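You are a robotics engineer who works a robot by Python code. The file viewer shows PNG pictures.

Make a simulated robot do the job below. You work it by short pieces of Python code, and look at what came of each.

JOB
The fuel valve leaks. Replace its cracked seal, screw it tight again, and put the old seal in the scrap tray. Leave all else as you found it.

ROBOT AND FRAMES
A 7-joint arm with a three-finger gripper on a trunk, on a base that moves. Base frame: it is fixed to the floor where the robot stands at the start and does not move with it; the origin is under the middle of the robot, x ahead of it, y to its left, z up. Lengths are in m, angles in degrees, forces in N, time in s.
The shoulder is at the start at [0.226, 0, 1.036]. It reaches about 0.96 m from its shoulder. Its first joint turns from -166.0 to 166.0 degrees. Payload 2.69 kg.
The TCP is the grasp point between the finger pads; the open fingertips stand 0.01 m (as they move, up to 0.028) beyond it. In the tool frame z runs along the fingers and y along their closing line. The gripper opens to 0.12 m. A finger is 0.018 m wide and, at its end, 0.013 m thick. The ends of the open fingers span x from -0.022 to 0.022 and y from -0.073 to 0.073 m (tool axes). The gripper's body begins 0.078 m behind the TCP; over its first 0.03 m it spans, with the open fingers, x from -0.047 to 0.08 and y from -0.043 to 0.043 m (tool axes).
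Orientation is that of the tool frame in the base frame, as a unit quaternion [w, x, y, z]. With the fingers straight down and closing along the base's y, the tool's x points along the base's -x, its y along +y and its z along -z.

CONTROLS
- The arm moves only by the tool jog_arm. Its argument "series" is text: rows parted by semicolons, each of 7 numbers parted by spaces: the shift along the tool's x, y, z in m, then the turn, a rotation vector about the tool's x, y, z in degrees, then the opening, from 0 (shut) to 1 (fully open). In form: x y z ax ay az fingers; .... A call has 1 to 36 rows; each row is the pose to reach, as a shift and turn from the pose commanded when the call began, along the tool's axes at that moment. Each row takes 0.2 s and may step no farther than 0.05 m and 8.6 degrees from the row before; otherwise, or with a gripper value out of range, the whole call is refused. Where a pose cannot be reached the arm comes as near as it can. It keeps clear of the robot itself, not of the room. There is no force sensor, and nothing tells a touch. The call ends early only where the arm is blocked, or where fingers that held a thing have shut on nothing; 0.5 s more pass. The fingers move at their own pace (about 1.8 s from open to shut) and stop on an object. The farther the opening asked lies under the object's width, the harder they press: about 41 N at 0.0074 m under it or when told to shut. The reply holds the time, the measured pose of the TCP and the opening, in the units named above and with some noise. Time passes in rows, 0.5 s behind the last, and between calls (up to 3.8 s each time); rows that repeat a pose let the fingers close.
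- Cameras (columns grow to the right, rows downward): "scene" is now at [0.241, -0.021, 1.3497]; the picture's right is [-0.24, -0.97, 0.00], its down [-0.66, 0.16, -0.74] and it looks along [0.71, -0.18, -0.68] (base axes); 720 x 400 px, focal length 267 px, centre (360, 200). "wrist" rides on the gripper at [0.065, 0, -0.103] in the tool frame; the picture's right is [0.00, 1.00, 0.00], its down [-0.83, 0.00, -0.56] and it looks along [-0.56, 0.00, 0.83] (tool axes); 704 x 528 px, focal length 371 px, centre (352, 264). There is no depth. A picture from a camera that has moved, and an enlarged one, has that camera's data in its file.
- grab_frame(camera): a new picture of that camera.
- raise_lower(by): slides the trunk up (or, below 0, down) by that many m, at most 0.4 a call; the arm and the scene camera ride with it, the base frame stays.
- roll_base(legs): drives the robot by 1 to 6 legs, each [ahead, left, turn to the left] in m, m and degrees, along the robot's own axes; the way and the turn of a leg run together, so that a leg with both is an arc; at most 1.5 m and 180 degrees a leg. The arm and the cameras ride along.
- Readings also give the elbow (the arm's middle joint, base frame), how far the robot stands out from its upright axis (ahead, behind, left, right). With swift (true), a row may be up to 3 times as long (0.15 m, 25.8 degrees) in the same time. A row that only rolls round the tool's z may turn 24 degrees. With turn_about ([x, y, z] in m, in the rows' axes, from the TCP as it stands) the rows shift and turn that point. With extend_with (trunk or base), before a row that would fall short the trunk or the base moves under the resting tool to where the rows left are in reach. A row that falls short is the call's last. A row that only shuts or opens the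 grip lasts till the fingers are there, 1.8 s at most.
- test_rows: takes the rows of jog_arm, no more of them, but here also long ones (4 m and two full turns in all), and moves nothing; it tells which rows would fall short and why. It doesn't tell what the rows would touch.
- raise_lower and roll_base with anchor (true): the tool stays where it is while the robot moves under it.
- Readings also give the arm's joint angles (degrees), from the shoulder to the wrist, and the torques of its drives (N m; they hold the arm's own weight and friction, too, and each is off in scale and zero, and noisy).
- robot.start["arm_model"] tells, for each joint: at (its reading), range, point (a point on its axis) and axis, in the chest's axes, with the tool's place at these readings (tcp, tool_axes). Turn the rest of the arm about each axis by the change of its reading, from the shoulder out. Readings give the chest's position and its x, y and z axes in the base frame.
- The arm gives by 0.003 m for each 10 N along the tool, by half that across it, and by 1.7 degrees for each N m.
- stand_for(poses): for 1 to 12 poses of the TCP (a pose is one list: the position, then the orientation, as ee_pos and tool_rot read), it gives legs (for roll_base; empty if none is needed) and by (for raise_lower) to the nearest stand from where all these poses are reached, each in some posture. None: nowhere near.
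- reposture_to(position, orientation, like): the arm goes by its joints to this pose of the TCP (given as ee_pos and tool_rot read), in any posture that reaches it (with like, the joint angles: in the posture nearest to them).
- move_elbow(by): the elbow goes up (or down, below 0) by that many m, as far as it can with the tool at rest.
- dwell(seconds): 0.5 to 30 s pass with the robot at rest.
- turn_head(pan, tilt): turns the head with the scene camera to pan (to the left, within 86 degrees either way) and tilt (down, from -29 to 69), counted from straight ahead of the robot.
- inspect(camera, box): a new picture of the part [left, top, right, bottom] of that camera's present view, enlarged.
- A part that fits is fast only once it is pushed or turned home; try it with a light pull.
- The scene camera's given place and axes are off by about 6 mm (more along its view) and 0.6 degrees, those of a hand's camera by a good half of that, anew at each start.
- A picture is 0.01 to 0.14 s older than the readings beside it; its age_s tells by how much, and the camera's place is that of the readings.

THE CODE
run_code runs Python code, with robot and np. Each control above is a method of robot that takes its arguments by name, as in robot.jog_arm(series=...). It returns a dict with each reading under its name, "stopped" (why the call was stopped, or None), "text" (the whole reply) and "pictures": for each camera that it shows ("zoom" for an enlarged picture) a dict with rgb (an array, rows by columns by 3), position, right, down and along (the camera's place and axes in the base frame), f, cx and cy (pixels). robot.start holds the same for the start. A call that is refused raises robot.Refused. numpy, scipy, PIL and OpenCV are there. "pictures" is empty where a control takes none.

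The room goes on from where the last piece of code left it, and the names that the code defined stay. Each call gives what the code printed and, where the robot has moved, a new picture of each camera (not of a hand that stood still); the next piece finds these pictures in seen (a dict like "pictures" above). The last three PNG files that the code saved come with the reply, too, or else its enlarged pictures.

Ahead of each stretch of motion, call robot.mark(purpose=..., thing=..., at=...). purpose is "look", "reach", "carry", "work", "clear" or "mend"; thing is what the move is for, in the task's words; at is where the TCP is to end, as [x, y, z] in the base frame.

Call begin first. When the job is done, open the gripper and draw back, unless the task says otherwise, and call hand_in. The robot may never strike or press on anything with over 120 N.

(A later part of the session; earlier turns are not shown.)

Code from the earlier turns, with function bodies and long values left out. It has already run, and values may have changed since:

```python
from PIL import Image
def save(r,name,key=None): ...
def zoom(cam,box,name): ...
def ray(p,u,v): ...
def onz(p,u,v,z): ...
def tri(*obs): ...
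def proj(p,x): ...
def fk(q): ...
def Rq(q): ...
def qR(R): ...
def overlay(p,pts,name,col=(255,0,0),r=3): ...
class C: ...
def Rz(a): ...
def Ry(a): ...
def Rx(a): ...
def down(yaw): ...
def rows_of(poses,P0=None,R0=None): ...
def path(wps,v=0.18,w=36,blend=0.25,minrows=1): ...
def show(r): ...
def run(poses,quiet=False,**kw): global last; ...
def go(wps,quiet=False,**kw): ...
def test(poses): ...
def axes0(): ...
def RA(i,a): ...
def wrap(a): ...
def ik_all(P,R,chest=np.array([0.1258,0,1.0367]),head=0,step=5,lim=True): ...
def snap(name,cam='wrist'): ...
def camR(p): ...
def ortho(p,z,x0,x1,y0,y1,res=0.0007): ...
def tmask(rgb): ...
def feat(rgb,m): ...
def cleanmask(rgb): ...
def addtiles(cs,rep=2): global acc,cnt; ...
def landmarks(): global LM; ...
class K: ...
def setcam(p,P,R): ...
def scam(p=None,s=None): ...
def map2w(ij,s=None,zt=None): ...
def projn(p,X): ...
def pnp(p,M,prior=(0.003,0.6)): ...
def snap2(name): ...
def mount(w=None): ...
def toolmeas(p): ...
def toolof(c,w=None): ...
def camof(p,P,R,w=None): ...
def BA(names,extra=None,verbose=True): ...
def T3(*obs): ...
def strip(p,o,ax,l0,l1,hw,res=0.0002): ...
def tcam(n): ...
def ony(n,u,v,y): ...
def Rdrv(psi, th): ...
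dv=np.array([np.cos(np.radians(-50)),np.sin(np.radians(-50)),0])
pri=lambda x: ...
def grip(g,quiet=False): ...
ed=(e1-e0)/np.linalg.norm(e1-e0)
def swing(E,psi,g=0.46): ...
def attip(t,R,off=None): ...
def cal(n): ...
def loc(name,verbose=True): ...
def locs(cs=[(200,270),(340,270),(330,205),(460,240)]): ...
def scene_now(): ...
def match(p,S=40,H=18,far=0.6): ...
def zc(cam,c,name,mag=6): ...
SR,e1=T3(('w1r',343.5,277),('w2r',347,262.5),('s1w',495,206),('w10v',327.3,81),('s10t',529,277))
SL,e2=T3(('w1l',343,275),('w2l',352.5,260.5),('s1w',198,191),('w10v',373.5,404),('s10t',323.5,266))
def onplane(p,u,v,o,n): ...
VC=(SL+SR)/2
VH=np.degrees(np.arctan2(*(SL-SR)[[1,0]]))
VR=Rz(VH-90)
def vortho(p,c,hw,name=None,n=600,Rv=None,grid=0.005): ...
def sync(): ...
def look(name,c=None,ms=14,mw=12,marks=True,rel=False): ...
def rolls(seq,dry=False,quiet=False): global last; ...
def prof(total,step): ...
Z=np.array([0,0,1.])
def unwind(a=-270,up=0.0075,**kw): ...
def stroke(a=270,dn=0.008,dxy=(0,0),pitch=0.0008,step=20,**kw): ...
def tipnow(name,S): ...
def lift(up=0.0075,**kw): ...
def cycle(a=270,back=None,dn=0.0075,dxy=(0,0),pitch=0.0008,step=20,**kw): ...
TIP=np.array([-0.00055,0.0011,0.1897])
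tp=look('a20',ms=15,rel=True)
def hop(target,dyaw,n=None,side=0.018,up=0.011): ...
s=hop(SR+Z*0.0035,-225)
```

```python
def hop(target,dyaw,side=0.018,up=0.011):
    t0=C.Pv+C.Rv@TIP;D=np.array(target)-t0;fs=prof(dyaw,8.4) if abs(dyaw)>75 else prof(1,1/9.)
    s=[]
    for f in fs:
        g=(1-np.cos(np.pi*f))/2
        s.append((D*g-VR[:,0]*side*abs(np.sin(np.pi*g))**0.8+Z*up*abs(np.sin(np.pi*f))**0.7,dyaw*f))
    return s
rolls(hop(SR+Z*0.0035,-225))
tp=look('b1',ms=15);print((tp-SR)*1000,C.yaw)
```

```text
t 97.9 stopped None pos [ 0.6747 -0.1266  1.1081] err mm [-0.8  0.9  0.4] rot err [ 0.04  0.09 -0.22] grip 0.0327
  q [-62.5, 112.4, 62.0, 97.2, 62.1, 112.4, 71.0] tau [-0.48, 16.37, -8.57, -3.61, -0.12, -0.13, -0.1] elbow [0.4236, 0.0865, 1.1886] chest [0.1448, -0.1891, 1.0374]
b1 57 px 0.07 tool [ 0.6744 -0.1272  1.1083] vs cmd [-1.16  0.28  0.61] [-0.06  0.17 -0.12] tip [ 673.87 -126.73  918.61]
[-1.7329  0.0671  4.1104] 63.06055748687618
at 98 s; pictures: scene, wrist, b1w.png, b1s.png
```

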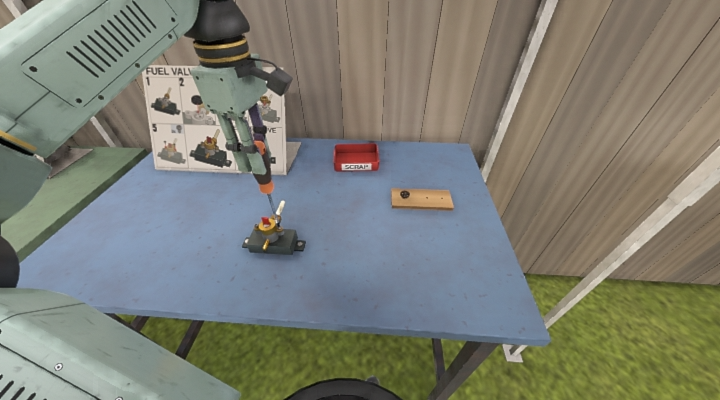

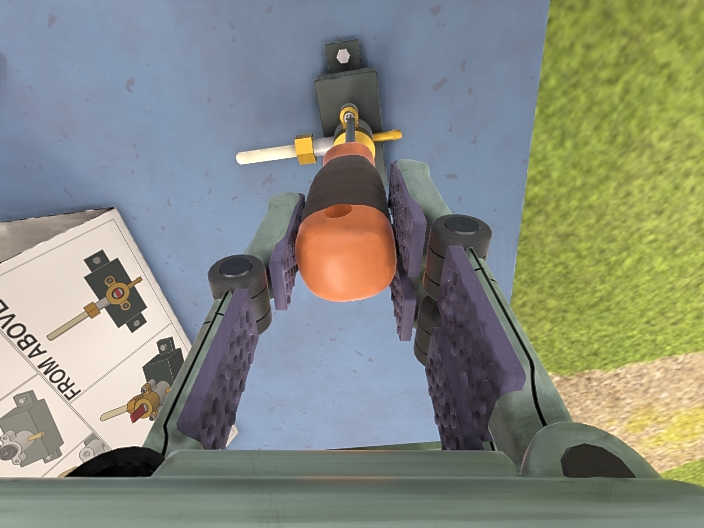

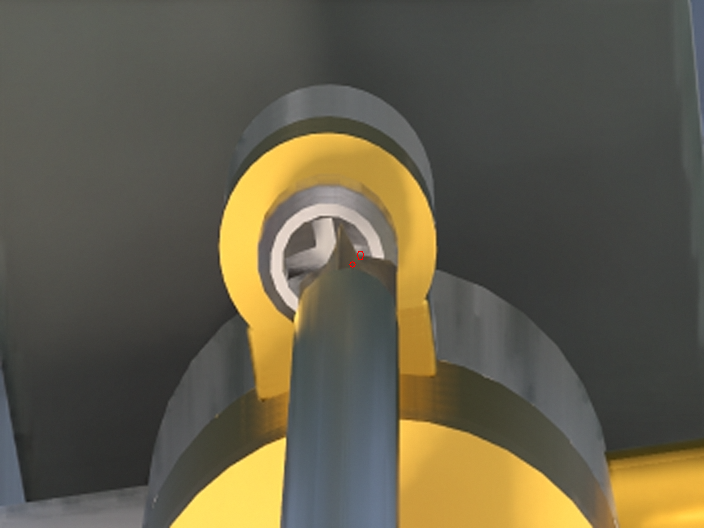

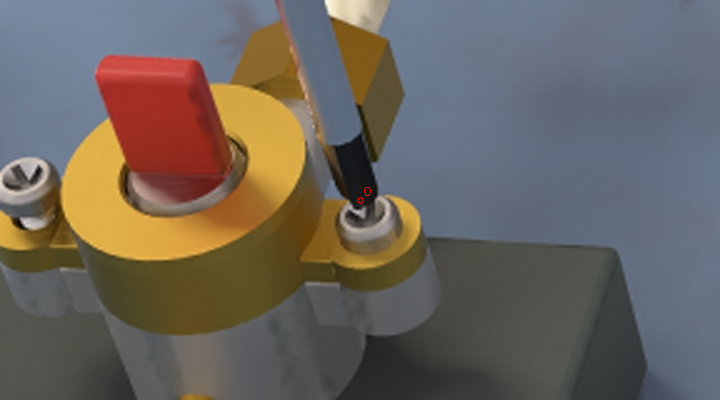

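```python
TIP=np.array([-0.00045,0.0008,0.1897])
robot.mark(purpose='work',thing='right screw',at=list(attip(SR,C.R)))
d=np.array([0.0011,0,0])
rolls([(d-Z*k,0) for k in (0.0015,0.004,0.0065,0.0085,0.0105)]);t=tipnow('b2',SR)
if t[2]<-2.2:
    an=np.cumsum([3,6,9,14]+[19.3]*10+[10])
    rolls([(Z*(0.0016*min(1,max(0,(a-18)/40))+0.0008*a/360),a) for a in an]);tipnow('b3',SR)
    lift(0.0072)
tp=look('b4',ms=15);print((tp-SR)*1000,C.yaw)
```

```text
t 99.1 stopped None pos [ 0.6743 -0.1264  1.1014] err mm [-2.3  1.1  4.2] rot err [ 0.22 -0.21 -0.12] grip 0.0327
  q [-62.6, 111.8, 62.4, 98.0, 62.7, 111.7, 70.6] tau [-0.55, 13.24, -5.43, -1.56, -0.41, -0.25, -0.11] elbow [0.4259, 0.0907, 1.1878] chest [0.1444, -0.189, 1.0377]
   tip-screw mm [ 0.15 -0.02 -2.55] z over cmd 4.44 yaw err 0.01
t 102.6 stopped None pos [ 0.6737 -0.1272  1.1019] err mm [-1.5 -0.5  2.6] rot err [ 0.24  0.28 -0.31] grip 0.0327
  q [-67.3, 121.5, 69.3, 97.7, 55.1, 103.4, -158.3] tau [0.4, 14.01, -6.54, -4.4, -0.24, -0.28, -0.04] elbow [0.3925, 0.0775, 1.2348] chest [0.1461, -0.1894, 1.0356]
   tip-screw mm [ 0.04  0.54 -1.9 ] z over cmd 2.98 yaw err -0.28
t 103.4 stopped None pos [ 0.6742 -0.1274  1.1084] err mm [-1.  -0.7  1.9] rot err [ 0.02  0.15 -0.41] grip 0.0327
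  q [-67.1, 122.0, 69.1, 96.9, 54.7, 103.7, -158.1] tau [0.16, 15.35, -8.52, -5.32, -0.26, 0.01, -0.02] elbow [0.3935, 0.0716, 1.2385] chest [0.1464, -0.1894, 1.0355]
b4 93 px 0.06 tool [ 0.6759 -0.128   1.1078] vs cmd [ 0.75 -1.29  1.3 ] [ 0.19  0.23 -0.29] tip [ 676.91 -127.68  918.12]
[ 1.3084 -0.8779  3.6226] 298.06055748687623
at 103 s; pictures: scene, wrist, b4w.png, b4s.png
```

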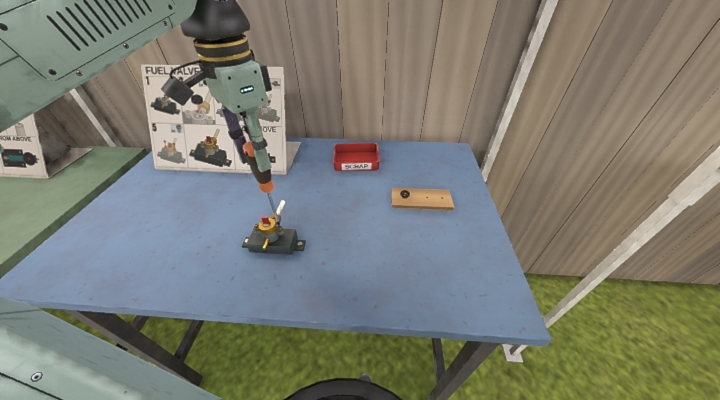

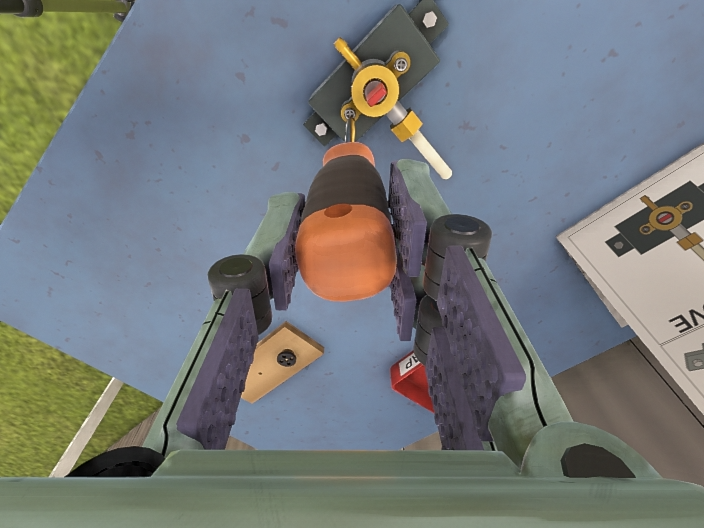

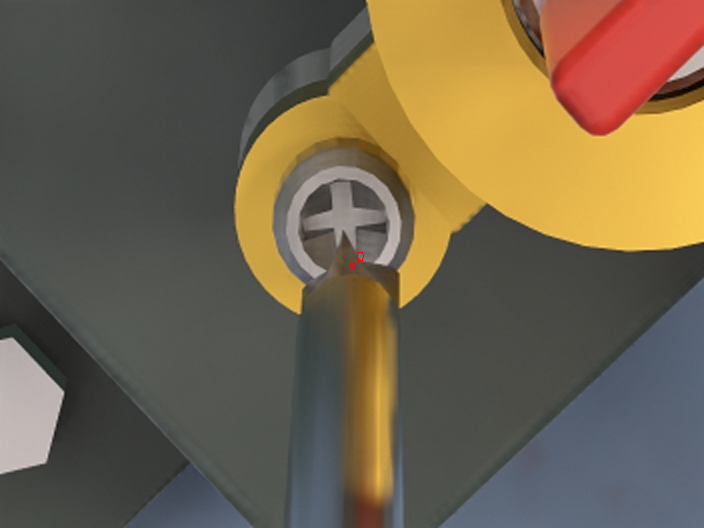

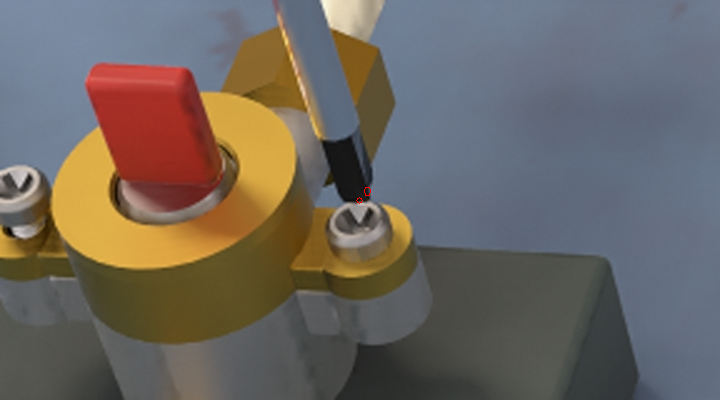

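```python
TIP=np.array([-0.0007,0.0008,0.1897])
def strokes(n,S,z0,tag,a=270,dn=0.0072,up=0.0072,gain=0.5):
    for i in range(n):
        off=(C.Pv+C.Rv@TIP-S)[:2]
        r=cycle(a=a,dn=dn,dxy=-gain*off,quiet=True)
        if r['stopped']: return
        print(r['joint angles'],r['joint torques'][6]);t=tipnow(tag+str(i),S);z0+=0.8*a/360
        if abs(t[2]-z0)>0.5: print('unexpected height',z0);return
        lift(up,quiet=True);tipnow(tag+'u'+str(i),S)
    return z0
zz=strokes(3,SR,-1.9,'b5')
tp=look('b6',ms=15);print((tp-SR)*1000,C.yaw)
```

```text
[-67.4, 120.6, 68.4, 98.0, 55.7, 103.8, -158.6] -0.15
   tip-screw mm [ 0.14  0.56 -1.28] z over cmd 3.00 yaw err -0.48
   tip-screw mm [-0.39  0.53  2.74] z over cmd -0.18 yaw err -0.44
[-67.4, 120.1, 67.8, 98.5, 56.3, 104.1, -159.3] -0.11
   tip-screw mm [ 0.24  0.22 -0.71] z over cmd 2.95 yaw err -0.41
   tip-screw mm [ 0.29 -0.89  4.85] z over cmd 1.32 yaw err -0.43
[-67.3, 120.4, 68.1, 98.0, 55.9, 104.1, -159.3] -0.1
   tip-screw mm [ 0.28  0.27 -0.1 ] z over cmd 2.97 yaw err -0.07
   tip-screw mm [0.07 0.59 4.73] z over cmd 0.61 yaw err -0.09
b6 94 px 0.08 tool [ 0.6738 -0.1262  1.1089] vs cmd [-0.75 -0.24  0.6 ] [ 0.17 -0.01 -0.09] tip [ 675.67 -126.21  919.23]
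[0.069  0.5921 4.7251] 298.06055748687623
at 127 s; pictures: scene, wrist, b6w.png, b6s.png
```

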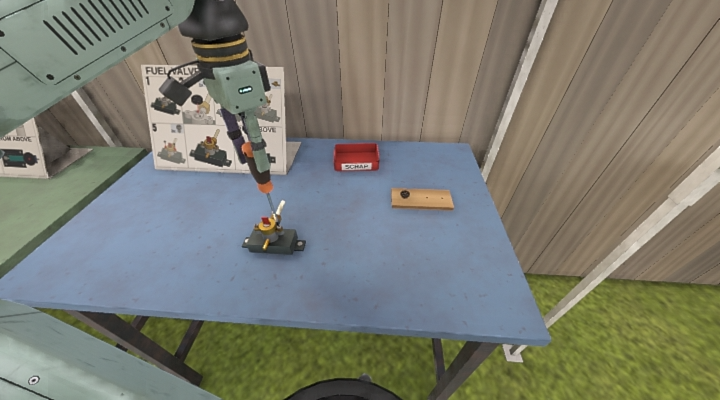

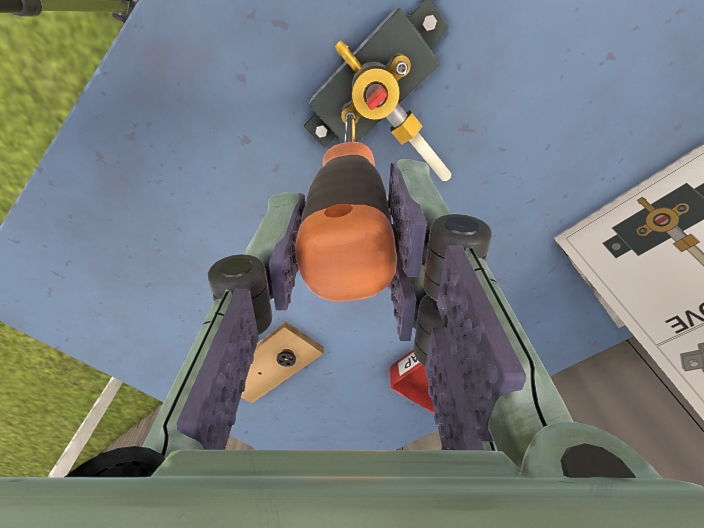

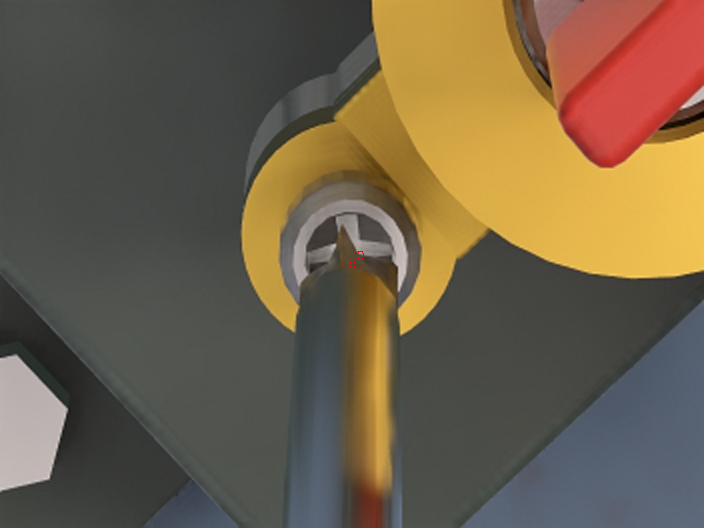

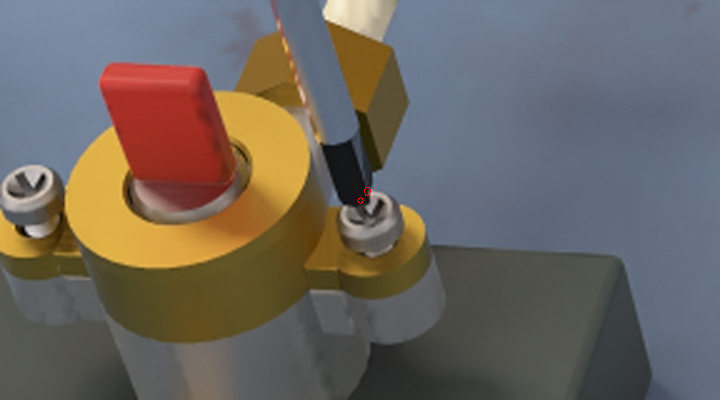

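```python
TIP=np.array([-0.0005,0.0007,0.1897])
zz=strokes(1,SR,-0.1,'b7',dn=0.0066)
if zz is not None: zz=strokes(2,SR,zz,'b8')
tp=look('b9',ms=15,rel=True);print((tp-SR)*1000,C.yaw)
```

```text
[-68.0, 121.5, 68.8, 98.1, 55.0, 103.0, -158.4] -0.12
   tip-screw mm [0.12 0.41 0.46] z over cmd 2.33 yaw err -0.12
   tip-screw mm [-0.81 -0.47  5.46] z over cmd 0.14 yaw err -0.40
[-67.8, 120.9, 68.1, 98.1, 55.5, 103.6, -159.2] -0.13
   tip-screw mm [0.15 0.41 1.05] z over cmd 2.32 yaw err 0.21
   tip-screw mm [0.46 1.16 7.31] z over cmd 1.38 yaw err -0.11
[-67.4, 120.7, 67.9, 98.0, 55.8, 104.1, -159.5] -0.09
   tip-screw mm [0.3  0.28 1.55] z over cmd 2.21 yaw err 0.15
   tip-screw mm [ 0.39 -0.2   7.09] z over cmd 0.56 yaw err -0.17
b9 93 px 0.06 tool [ 0.6739 -0.127   1.1113] vs cmd [-0.83 -0.27  0.59] [ 0.12 -0.12 -0.17] tip [ 676.   -126.98  921.62]
scene 134 px 0.034 [-0.06 -0.27 -0.05] [-0.    -0.003  0.004] [ 0.259 -0.205  1.348]
[ 0.3978 -0.1833  7.1141] 298.06055748687623
at 150 s; pictures: scene, wrist, b9w.png, b9s.png
```

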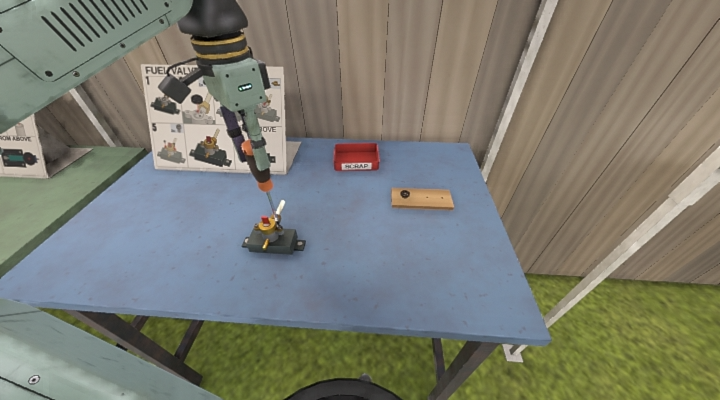

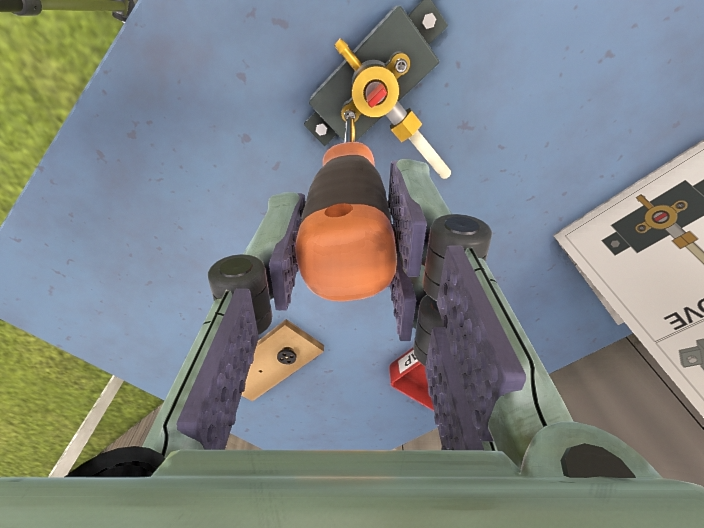

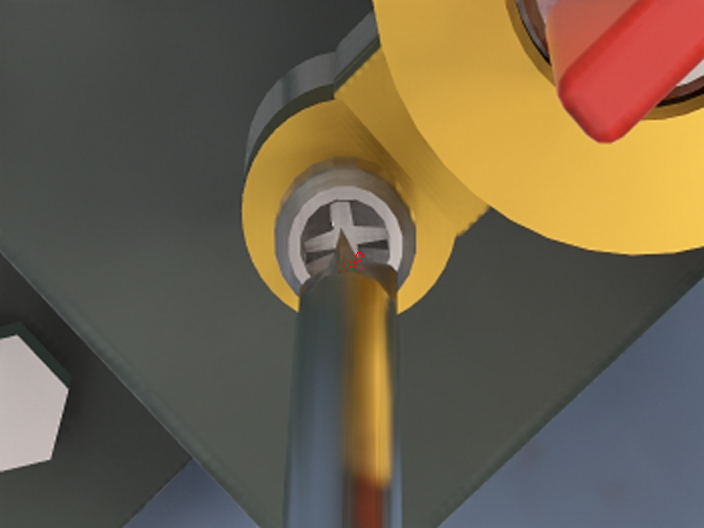

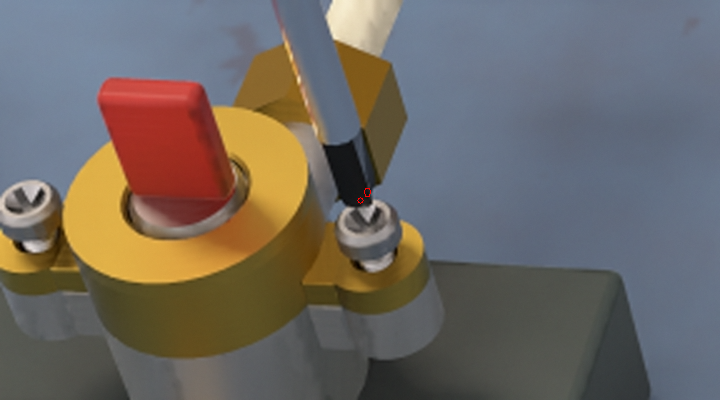

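```python
ims=[vortho(cal(n),S+Z*h/1000,0.006,grid=0.002,n=300) for n,S,h in [('a16w',SL,3.5),('a18w',SL,4.0),('a20w',SL,4.0),('b4w',SR,0.5),('b6w',SR,2.3),('b9w',SR,4.0)]]
Image.fromarray(np.vstack([np.hstack(ims[:3]),np.hstack(ims[3:])])).save('a.png')
NS,e=T3(('s3n',364,186.5),('s11b',199,159.5));print(NS,e)
print(T3(('s2b',402.5,192.7),('s11b',396.5,197)),T3(('s2b',488.3,195.6),('s11b',531.5,202)))
zc('scene',(357,157),'s12t',9);
```

```text
[ 0.7525 -0.451   0.8738] [3.467191930241388e-05, 3.467191930230399e-05]
(array([ 0.7337, -0.508 ,  0.8624]), [0.00016349903495896576, 0.00016349903495857057]) (array([ 0.7209, -0.5456,  0.863 ]), [0.00013195586632547837, 0.00013195586632544257])
at 150 s; pictures: a.png, s12t.png
```

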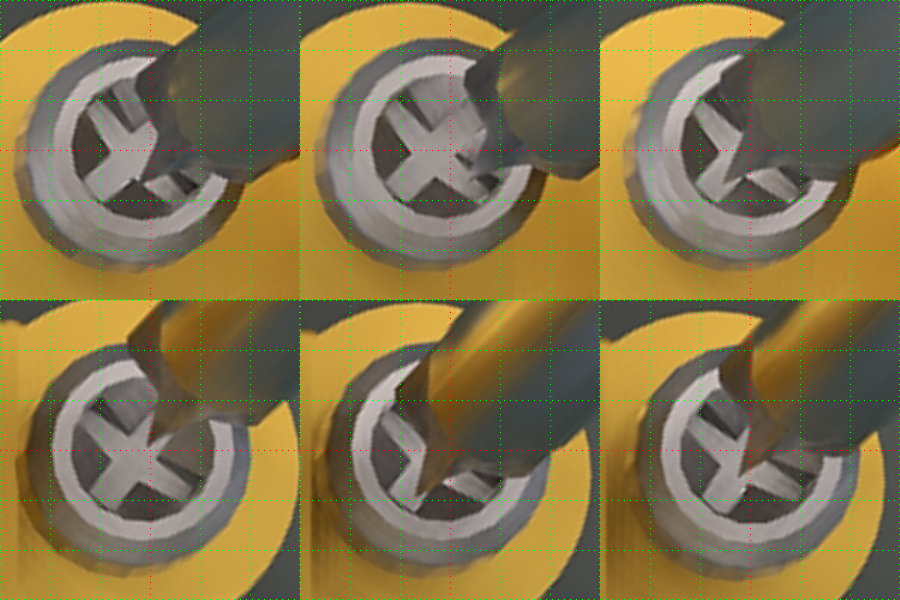

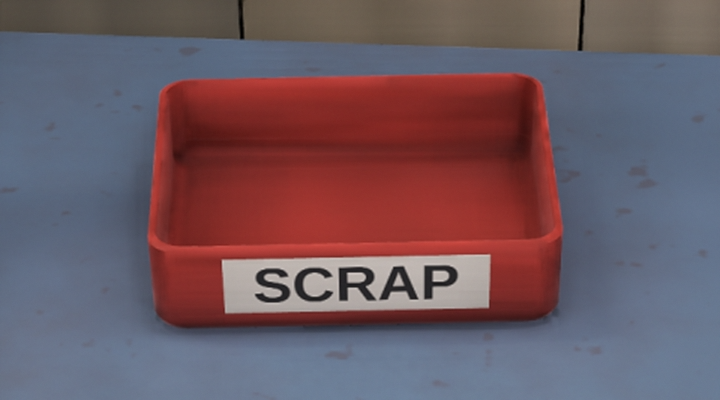

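```python
sync()
RP=Rdrv(-50,3.2);PP=np.array([0.6024,0.2470,0.8665])-ed*0.06;tpk=PP+RP@TIP;print(PP,tpk)
def pk(t,th,ro,v=0.18):
    R=Rdrv(-50,th)@Rz(ro);return (attip(t,R),R,None,v)
wp=[pk([0.668,-0.126,0.945],90,-155,0.06),pk([0.652,-0.095,0.957],90,-125),pk([0.665,-0.01,0.955],75,-65),pk([0.69,0.04,0.925],40,-15),pk(tpk+[-0.001,0.001,0.03],7,0),(PP+Z*0.008,RP,None,0.06)]
r=test(wp)
if 'every row' in r['text']:
    robot.mark(purpose='carry',thing='screwdriver',at=list(PP))
    go(wp);loc('p1');zc('scene',PP+dv*0.05,'p1s',4)
```

```text
[0.5836 0.19   0.8665] [0.7048 0.0445 0.8554]
every row is in reach
t 157.3 stopped None pos [0.5836 0.1901 0.8762] err mm [0.  0.1 1.7] rot err [ 0.09  0.34 -0.22] grip 0.0327
  q [-98.8, 45.3, 45.7, 76.7, 57.1, 102.2, 71.4] tau [-0.75, 20.39, -5.46, 7.41, -1.96, -0.78, -0.16] elbow [0.2291, 0.0882, 0.8029] chest [0.1459, -0.188, 1.0372]
p1 62 px 0.14 tool [0.5837 0.1894 0.8751] vs cmd [ 0.08 -0.59  0.59] [ 0.06  0.45 -0.24] tip [704.16  43.42 862.88]
at 157 s; pictures: scene, wrist, p1s.png
```

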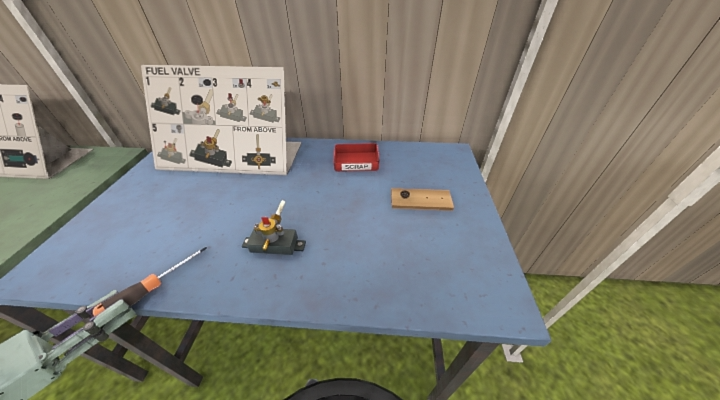

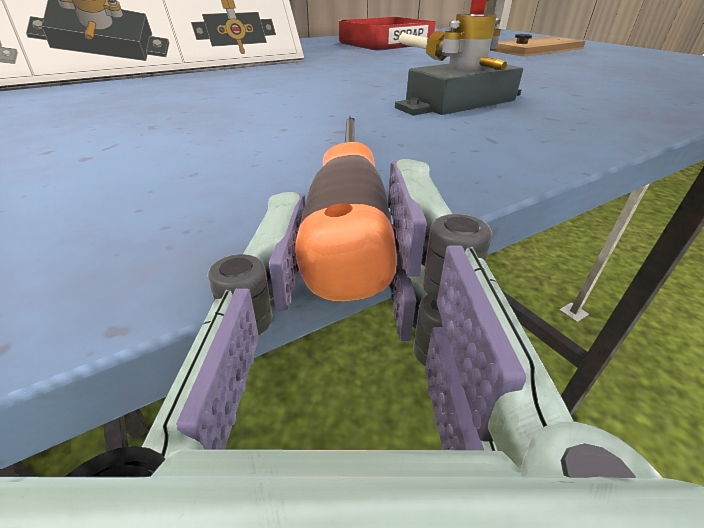

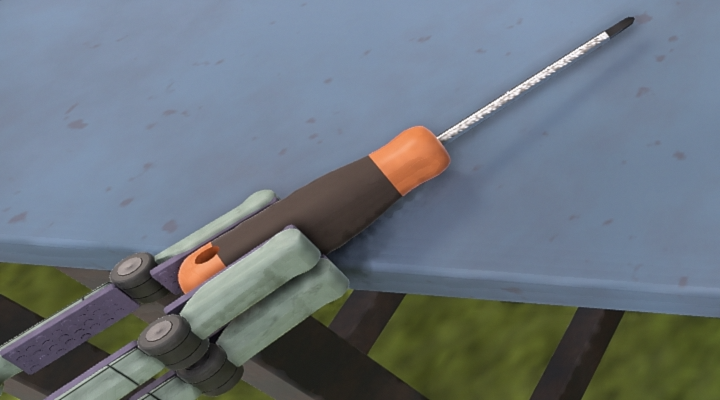

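```python
def vf(x): return np.r_[(VR.T@(np.array(x)-VC))[:2]*1000,x[2]*1000].round(1)
print('nut ridge',vf(onplane(cal('s10t'),497,156,VC,VR[:,1])),vf(onplane(cal('w1v'),231,355,VC,VR[:,1])),vf(onplane(cal('w1v'),272,405,VC,VR[:,1])),vf(onplane(cal('w1v'),228,439,VC,VR[:,1])))
zc('wrist',VC+[0,0,-0.012],'p1v',6)
go([(C.P-Z*0.0086,None,None,0.025)]);loc('p2');PARK2=(C.Pv.copy(),C.Rv.copy())
robot.mark(purpose='clear',thing='screwdriver',at=list(C.P+Z*0.06))
run([(C.P,C.R,g) for g in (0.27,0.3,0.36,0.46)]);loc('p3');locs();zc('scene',PP+dv*0.07,'p3s',4);
```

```text
nut ridge [ 48.7  -0.  904.6] [ 46.2   0.  884.2] [ 34.5   0.  906.1] [ 47.7   0.  906. ]
t 158.3 stopped None pos [0.5833 0.1904 0.8647] err mm [-0.3  0.4 -1.2] rot err [-0.37 -0.08 -0.12] grip 0.0327
  q [-98.7, 44.6, 45.8, 75.7, 57.3, 102.5, 72.6] tau [0.23, 19.55, -5.19, 6.68, -1.57, -0.45, -0.03] elbow [0.2294, 0.0818, 0.7989] chest [0.1459, -0.188, 1.0372]
p2 56 px 0.14 tool [0.5836 0.1899 0.8659] vs cmd [ 0.04 -0.15  0.01] [-0.48  0.1  -0.24] tip [704.19  43.76 855.82]
t 159.7 stopped None pos [0.5833 0.1904 0.8643] err mm [-0.3  0.4 -1.6] rot err [-0.26 -0.03 -0.23] grip 0.0549
  q [-98.7, 44.6, 45.8, 75.7, 57.4, 102.5, 72.6] tau [0.15, 20.27, -5.02, 7.04, -1.82, -0.56, -0.12] elbow [0.2294, 0.0818, 0.7989] chest [0.1459, -0.188, 1.0372]
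p3 54 px 0.12 tool [0.5836 0.1899 0.8654] vs cmd [ 0.06 -0.14 -0.47] [-0.41  0.12 -0.22] tip [704.26  43.83 855.12]
scene 129 px 0.034 [-0.1  -0.3   0.03] [-0.001  0.004 -0.   ] [ 0.2589 -0.2049  1.3494]
at 160 s; pictures: scene, wrist, p1v.png, p3s.png
```

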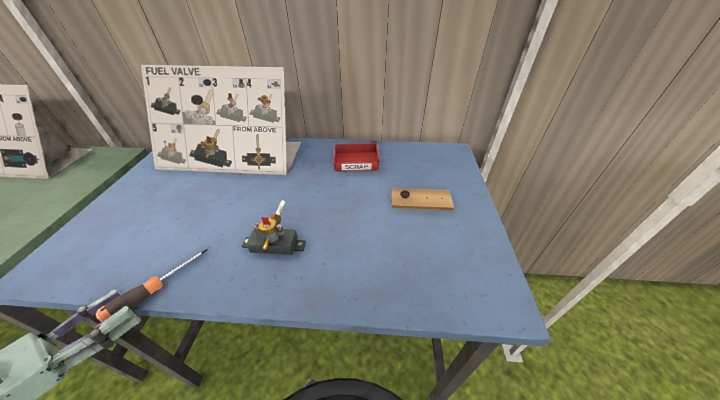

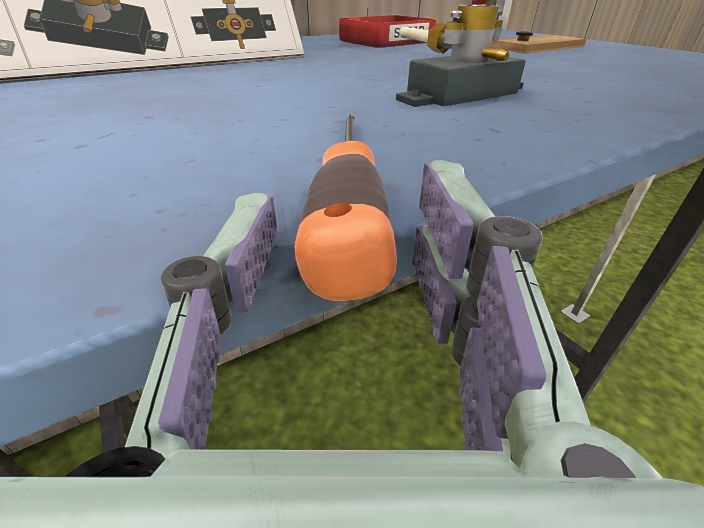

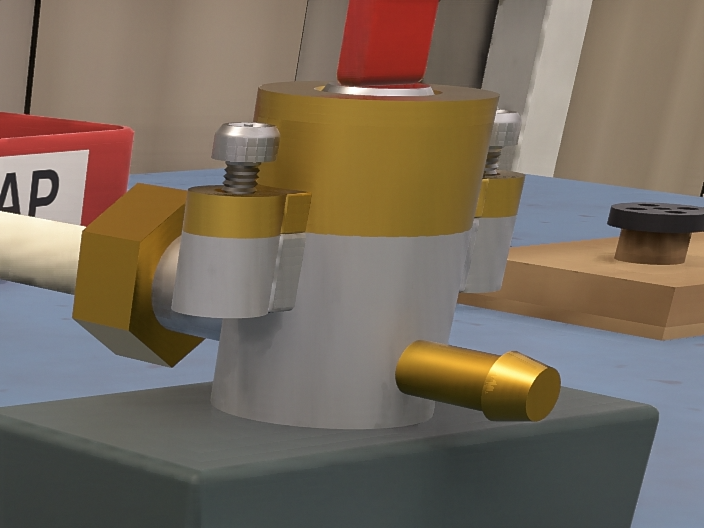

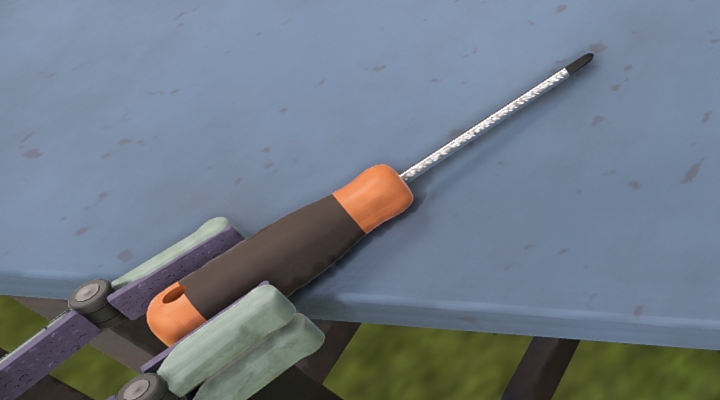

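```python
def oncyl(p,u,v,c,r):
    o,d=ray(p,u,v);a=d[:2]@d[:2];b=2*(o-c)[:2]@d[:2];cc=(o-c)[:2]@(o-c)[:2]-r*r
    return o+d*(-b-np.sqrt(b*b-4*a*cc))/(2*a)
p=cal('p1v')
for n,u,c,r_ in [('cover top',(375,97),VC,.017),('cover bottom',(352,236),VC,.017),('body bottom',(320,427),VC,.017),('ear top',(233,195),SL,.007),('ear bottom',(228,238),SL,.007),('body ear bottom',(218,318),SL,.007),('head bottom',(243,163),SL,.0045)]: print(n,vf(oncyl(p,*u,c,r_)))
print('nut',vf(onplane(p,139,184,VC,VR[:,1])))
sync()
RV=down(VH+180)
ZG=0.9105+0.028
wp=[(C.P+Z*0.055-dv*0.004,Rdrv(-50,6),0.46,0.12),([0.61,0.13,0.985],Rdrv(-50,40)@Rz(-20),0.44),([0.665,-0.05,1.01],Rdrv(-50,82)@Rz(-95),0.42),([VC[0],VC[1],0.995],RV,0.40),([VC[0],VC[1],0.965],RV,0.40,0.07)]
r=test(wp)
if 'every row' in r['text']:
    robot.mark(purpose='reach',thing='valve cover',at=[VC[0],VC[1],ZG])
    go(wp);loc('c1');zc('scene',VC+Z*0.015,'c1s',8);zc('wrist',VC+Z*0.015,'c1w',3)
```

```text
cover top [-11.2  12.8 922. ]
cover bottom [-11.4  12.6 905.3]
body bottom [-11.6  12.4 880.5]
ear top [ -4.4  30.5 910.5]
ear bottom [ -4.5  30.4 905.3]
body ear bottom [ -4.8  30.2 895.3]
head bottom [ -3.1  28.3 914.2]
nut [ 47.9   0.  905.6]
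every row is in reach
t 165.7 stopped None pos [ 0.6822 -0.104   0.9645] err mm [-1.3 -1.  -0.5] rot err [ 0.45 -0.24  0.05] grip 0.0496
  q [-69.9, 111.7, 80.2, 109.7, 66.8, 91.5, -113.6] tau [-0.22, 15.5, -8.87, -3.57, -0.08, -0.19, -0.04] elbow [0.3943, 0.1096, 1.1749] chest [0.1459, -0.188, 1.037]
c1 40 px 0.09 tool [ 0.6839 -0.1043  0.9631] vs cmd [ 0.33 -1.25 -1.87] [ 0.46 -0.27  0.3 ] tip [ 685.24 -103.45  773.43]
at 166 s; pictures: scene, wrist, c1s.png, c1w.png
```

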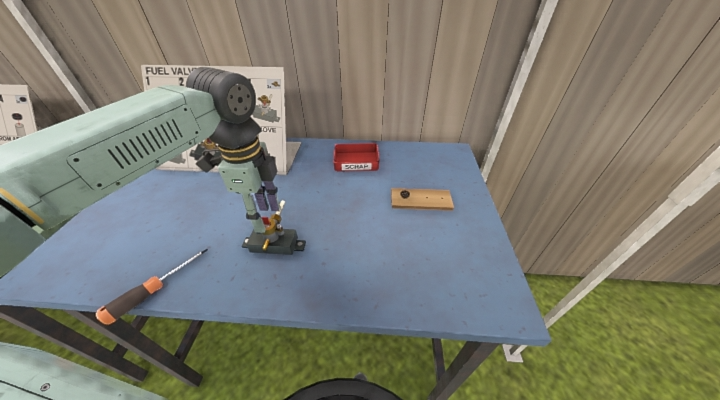

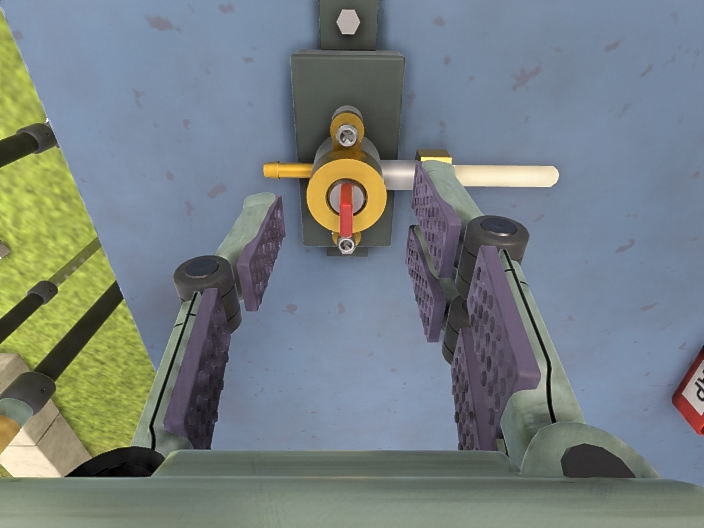

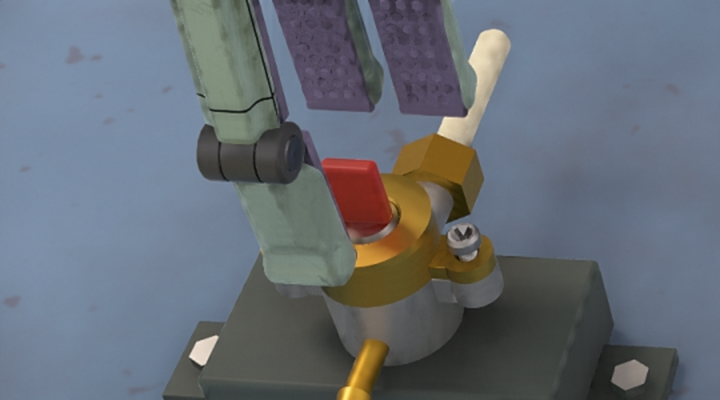

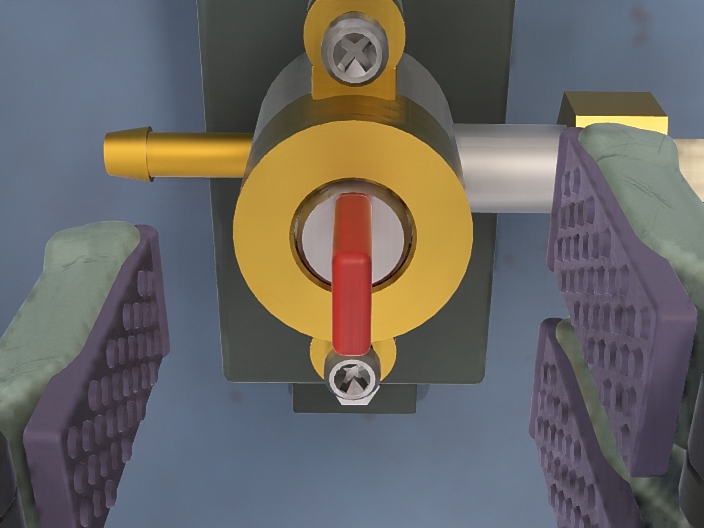

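```python
def tf(x): return (C.Rv.T@(np.array(x)-C.Pv)*1000).round(2)
for a,b in [((307,109),(561,129)),((372,112),(548,268)),((398,112),(542,320)),((465,115),(529,432))]:
    x,e=T3(('c1s',*a),('c1w',*b));print(tf(x),round(e[0]*1000,2))
sync()
go([([VC[0],VC[1],0.9365],RV,0.36,0.05)]);loc('c2');print(tf(VC))
zc('scene',VC,'c2s',10);zc('wrist',VC+Z*0.008,'c2w',3);
```

```text
[22.24 24.53 26.1 ] 0.03
[ 4.05 24.61 25.92] 0.07
[-3.3  24.49 25.35] 0.0
[-21.63  24.58  25.57] 0.27
t 167.3 stopped None pos [ 0.6828 -0.1028  0.9366] err mm [-0.7  0.2  0.1] rot err [-0.02  0.41 -0.37] grip 0.0429
  q [-69.8, 109.9, 82.9, 111.0, 68.8, 89.6, -113.5] tau [0.01, 16.2, -9.35, -3.27, -0.17, -0.1, -0.1] elbow [0.3973, 0.1135, 1.1635] chest [0.146, -0.188, 1.037]
c2 37 px 0.07 tool [ 0.6835 -0.1037  0.9363] vs cmd [-0.04 -0.68 -0.16] [ 0.09  0.37 -0.24] tip [ 682.77 -104.12  746.64]
[ 0.67 -0.03 21.75]
at 167 s; pictures: scene, wrist, c2s.png, c2w.png
```

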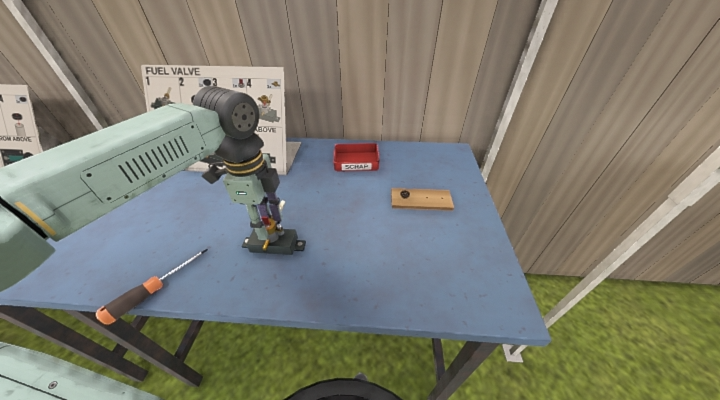

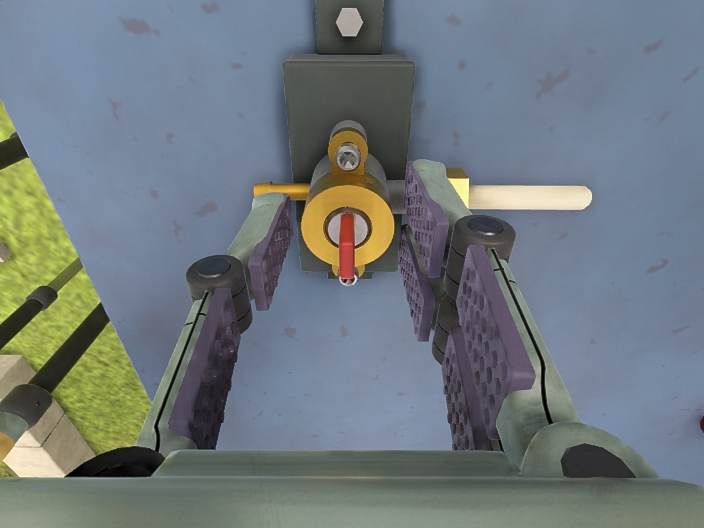

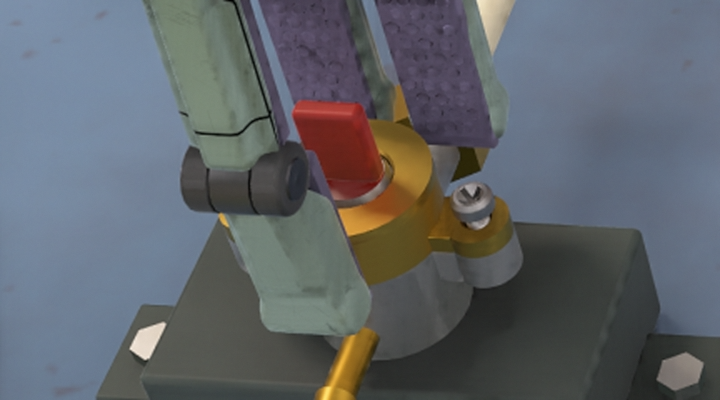

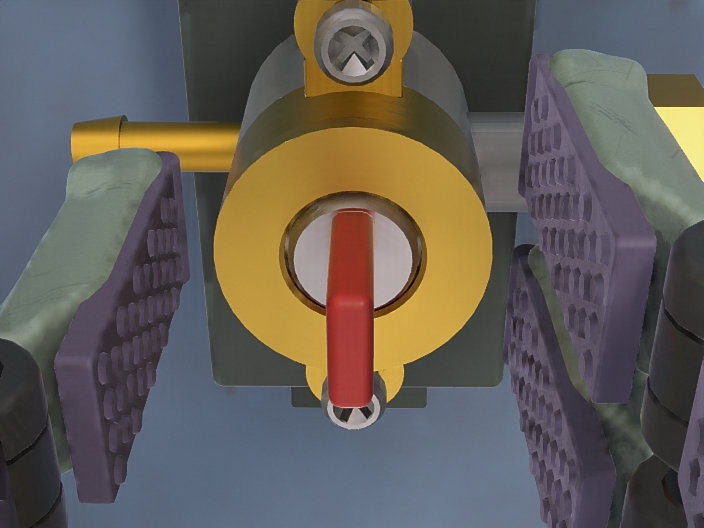

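```python
grip(0);loc('c3');print(tf(VC));COV_T=tf(VC)/1000;COV_R=C.Rv.T@VR
zc('wrist',VC+Z*0.008,'c3w',2.5)
robot.mark(purpose='work',thing='valve cover',at=list(C.P+Z*0.05))
go([(C.P+Z*0.0065,None,None,0.01)]);loc('c4')
zc('scene',VC,'c4s',10);zc('wrist',VC+Z*0.014,'c4w',2.5);
```

```text
t 168.2 stopped None pos [ 0.6828 -0.1029  0.9366] err mm [-0.7  0.1  0.1] rot err [-0.02  0.41 -0.37] grip 0.0329
  q [-69.8, 109.8, 82.9, 111.0, 68.8, 89.6, -113.5] tau [0.05, 16.57, -9.2, -3.48, -0.2, -0.08, -0.09] elbow [0.3973, 0.1135, 1.1635] chest [0.1459, -0.188, 1.037]
c3 36 px 0.08 tool [ 0.6834 -0.1038  0.9364] vs cmd [-0.09 -0.79 -0.12] [ 0.09  0.36 -0.26] tip [ 682.75 -104.21  746.68]
[ 0.79 -0.03 21.8 ]
t 169.8 stopped None pos [ 0.6832 -0.1015  0.9425] err mm [-0.3  1.5 -0.5] rot err [-0.08  0.51 -0.37] grip 0.0329
  q [-69.8, 110.2, 82.3, 110.3, 68.1, 90.2, -113.1] tau [-0.63, 17.03, -9.53, -3.25, -0.1, -0.03, -0.13] elbow [0.3946, 0.115, 1.1673] chest [0.1458, -0.1881, 1.037]
c4 36 px 0.08 tool [ 0.6839 -0.1027  0.9433] vs cmd [0.39 0.34 0.26] [ 0.07  0.33 -0.24] tip [ 683.32 -103.15  753.56]
at 170 s; pictures: scene, wrist, c3w.png, c4s.png, c4w.png
```

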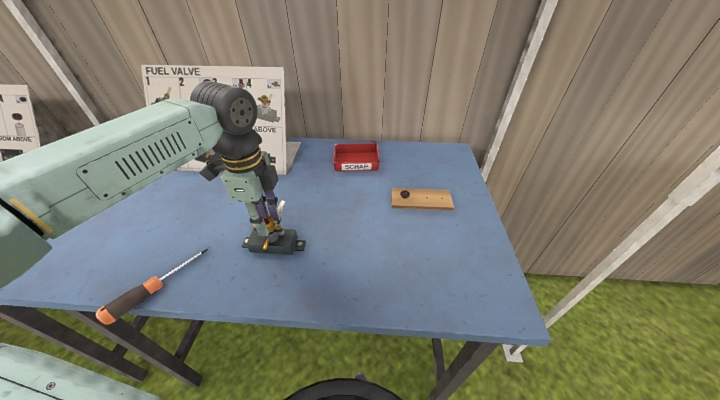

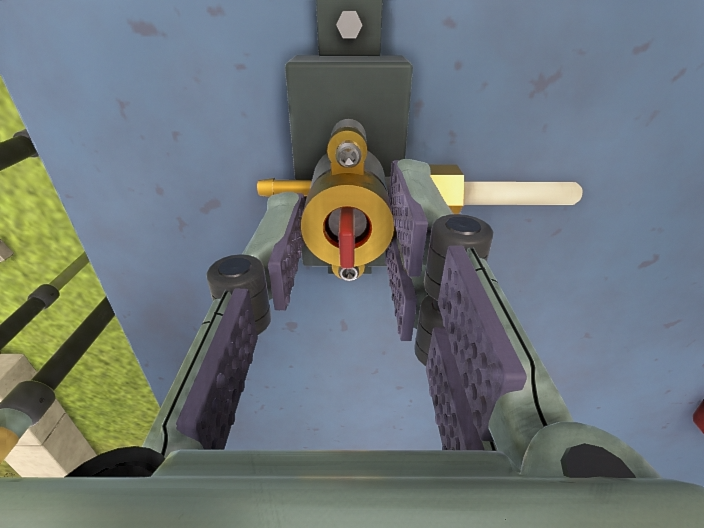

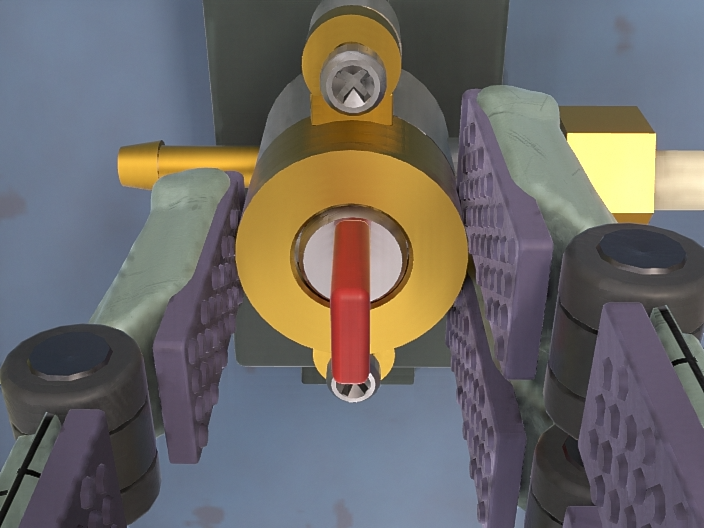

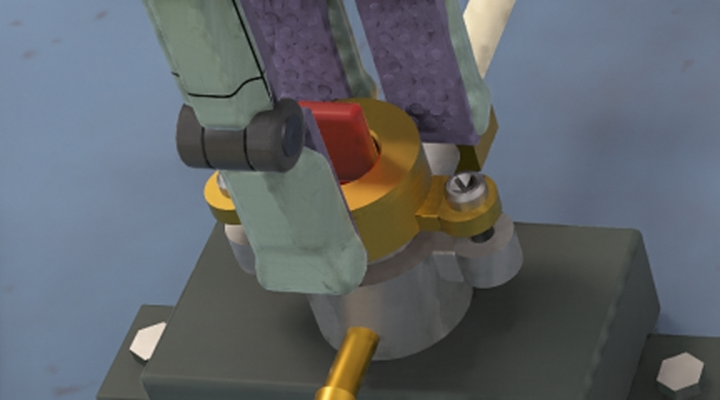

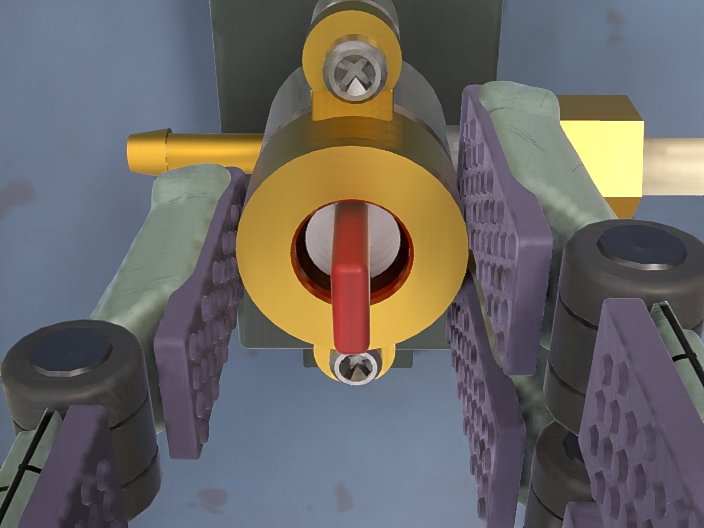

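```python
def vw(x,y,z): return np.r_[(VC+VR@[x/1000,y/1000,0])[:2],z]
CP=vw(-45,-120,0.8814)
robot.mark(purpose='carry',thing='valve cover',at=list(CP))
P0=C.P.copy()
go([(P0+Z*0.044,None,None,0.03),(P0+Z*0.05+(CP-P0)*[.08,.08,0],None,None,0.06),(CP+Z*0.075,None,None,0.10),(CP+Z*0.009,None,None,0.07)])
loc('c5');zc('scene',CP-Z*0.018,'c5s',10);zc('scene',VC,'c5v',12);zc('wrist',C.Pv+C.Rv@COV_T+Z*0.008,'c5w',2.5);
```

```text
t 174.7 stopped None pos [ 0.6006 -0.2017  0.8906] err mm [-2.3  0.9  0.2] rot err [-0.36  0.3  -0.37] grip 0.0329
  q [-66.0, 107.4, 82.2, 130.1, 71.3, 84.5, -135.6] tau [-0.25, 13.36, -8.56, -2.85, -0.16, -0.19, -0.02] elbow [0.42, 0.1075, 1.1505] chest [0.1462, -0.1879, 1.0381]
c5 19 px 0.14 tool [ 0.6021 -0.2028  0.8908] vs cmd [-0.76 -0.12  0.42] [-0.25  0.33 -0.22] tip [ 601.52 -204.27  701.12]
at 175 s; pictures: scene, wrist, c5s.png, c5v.png, c5w.png
```

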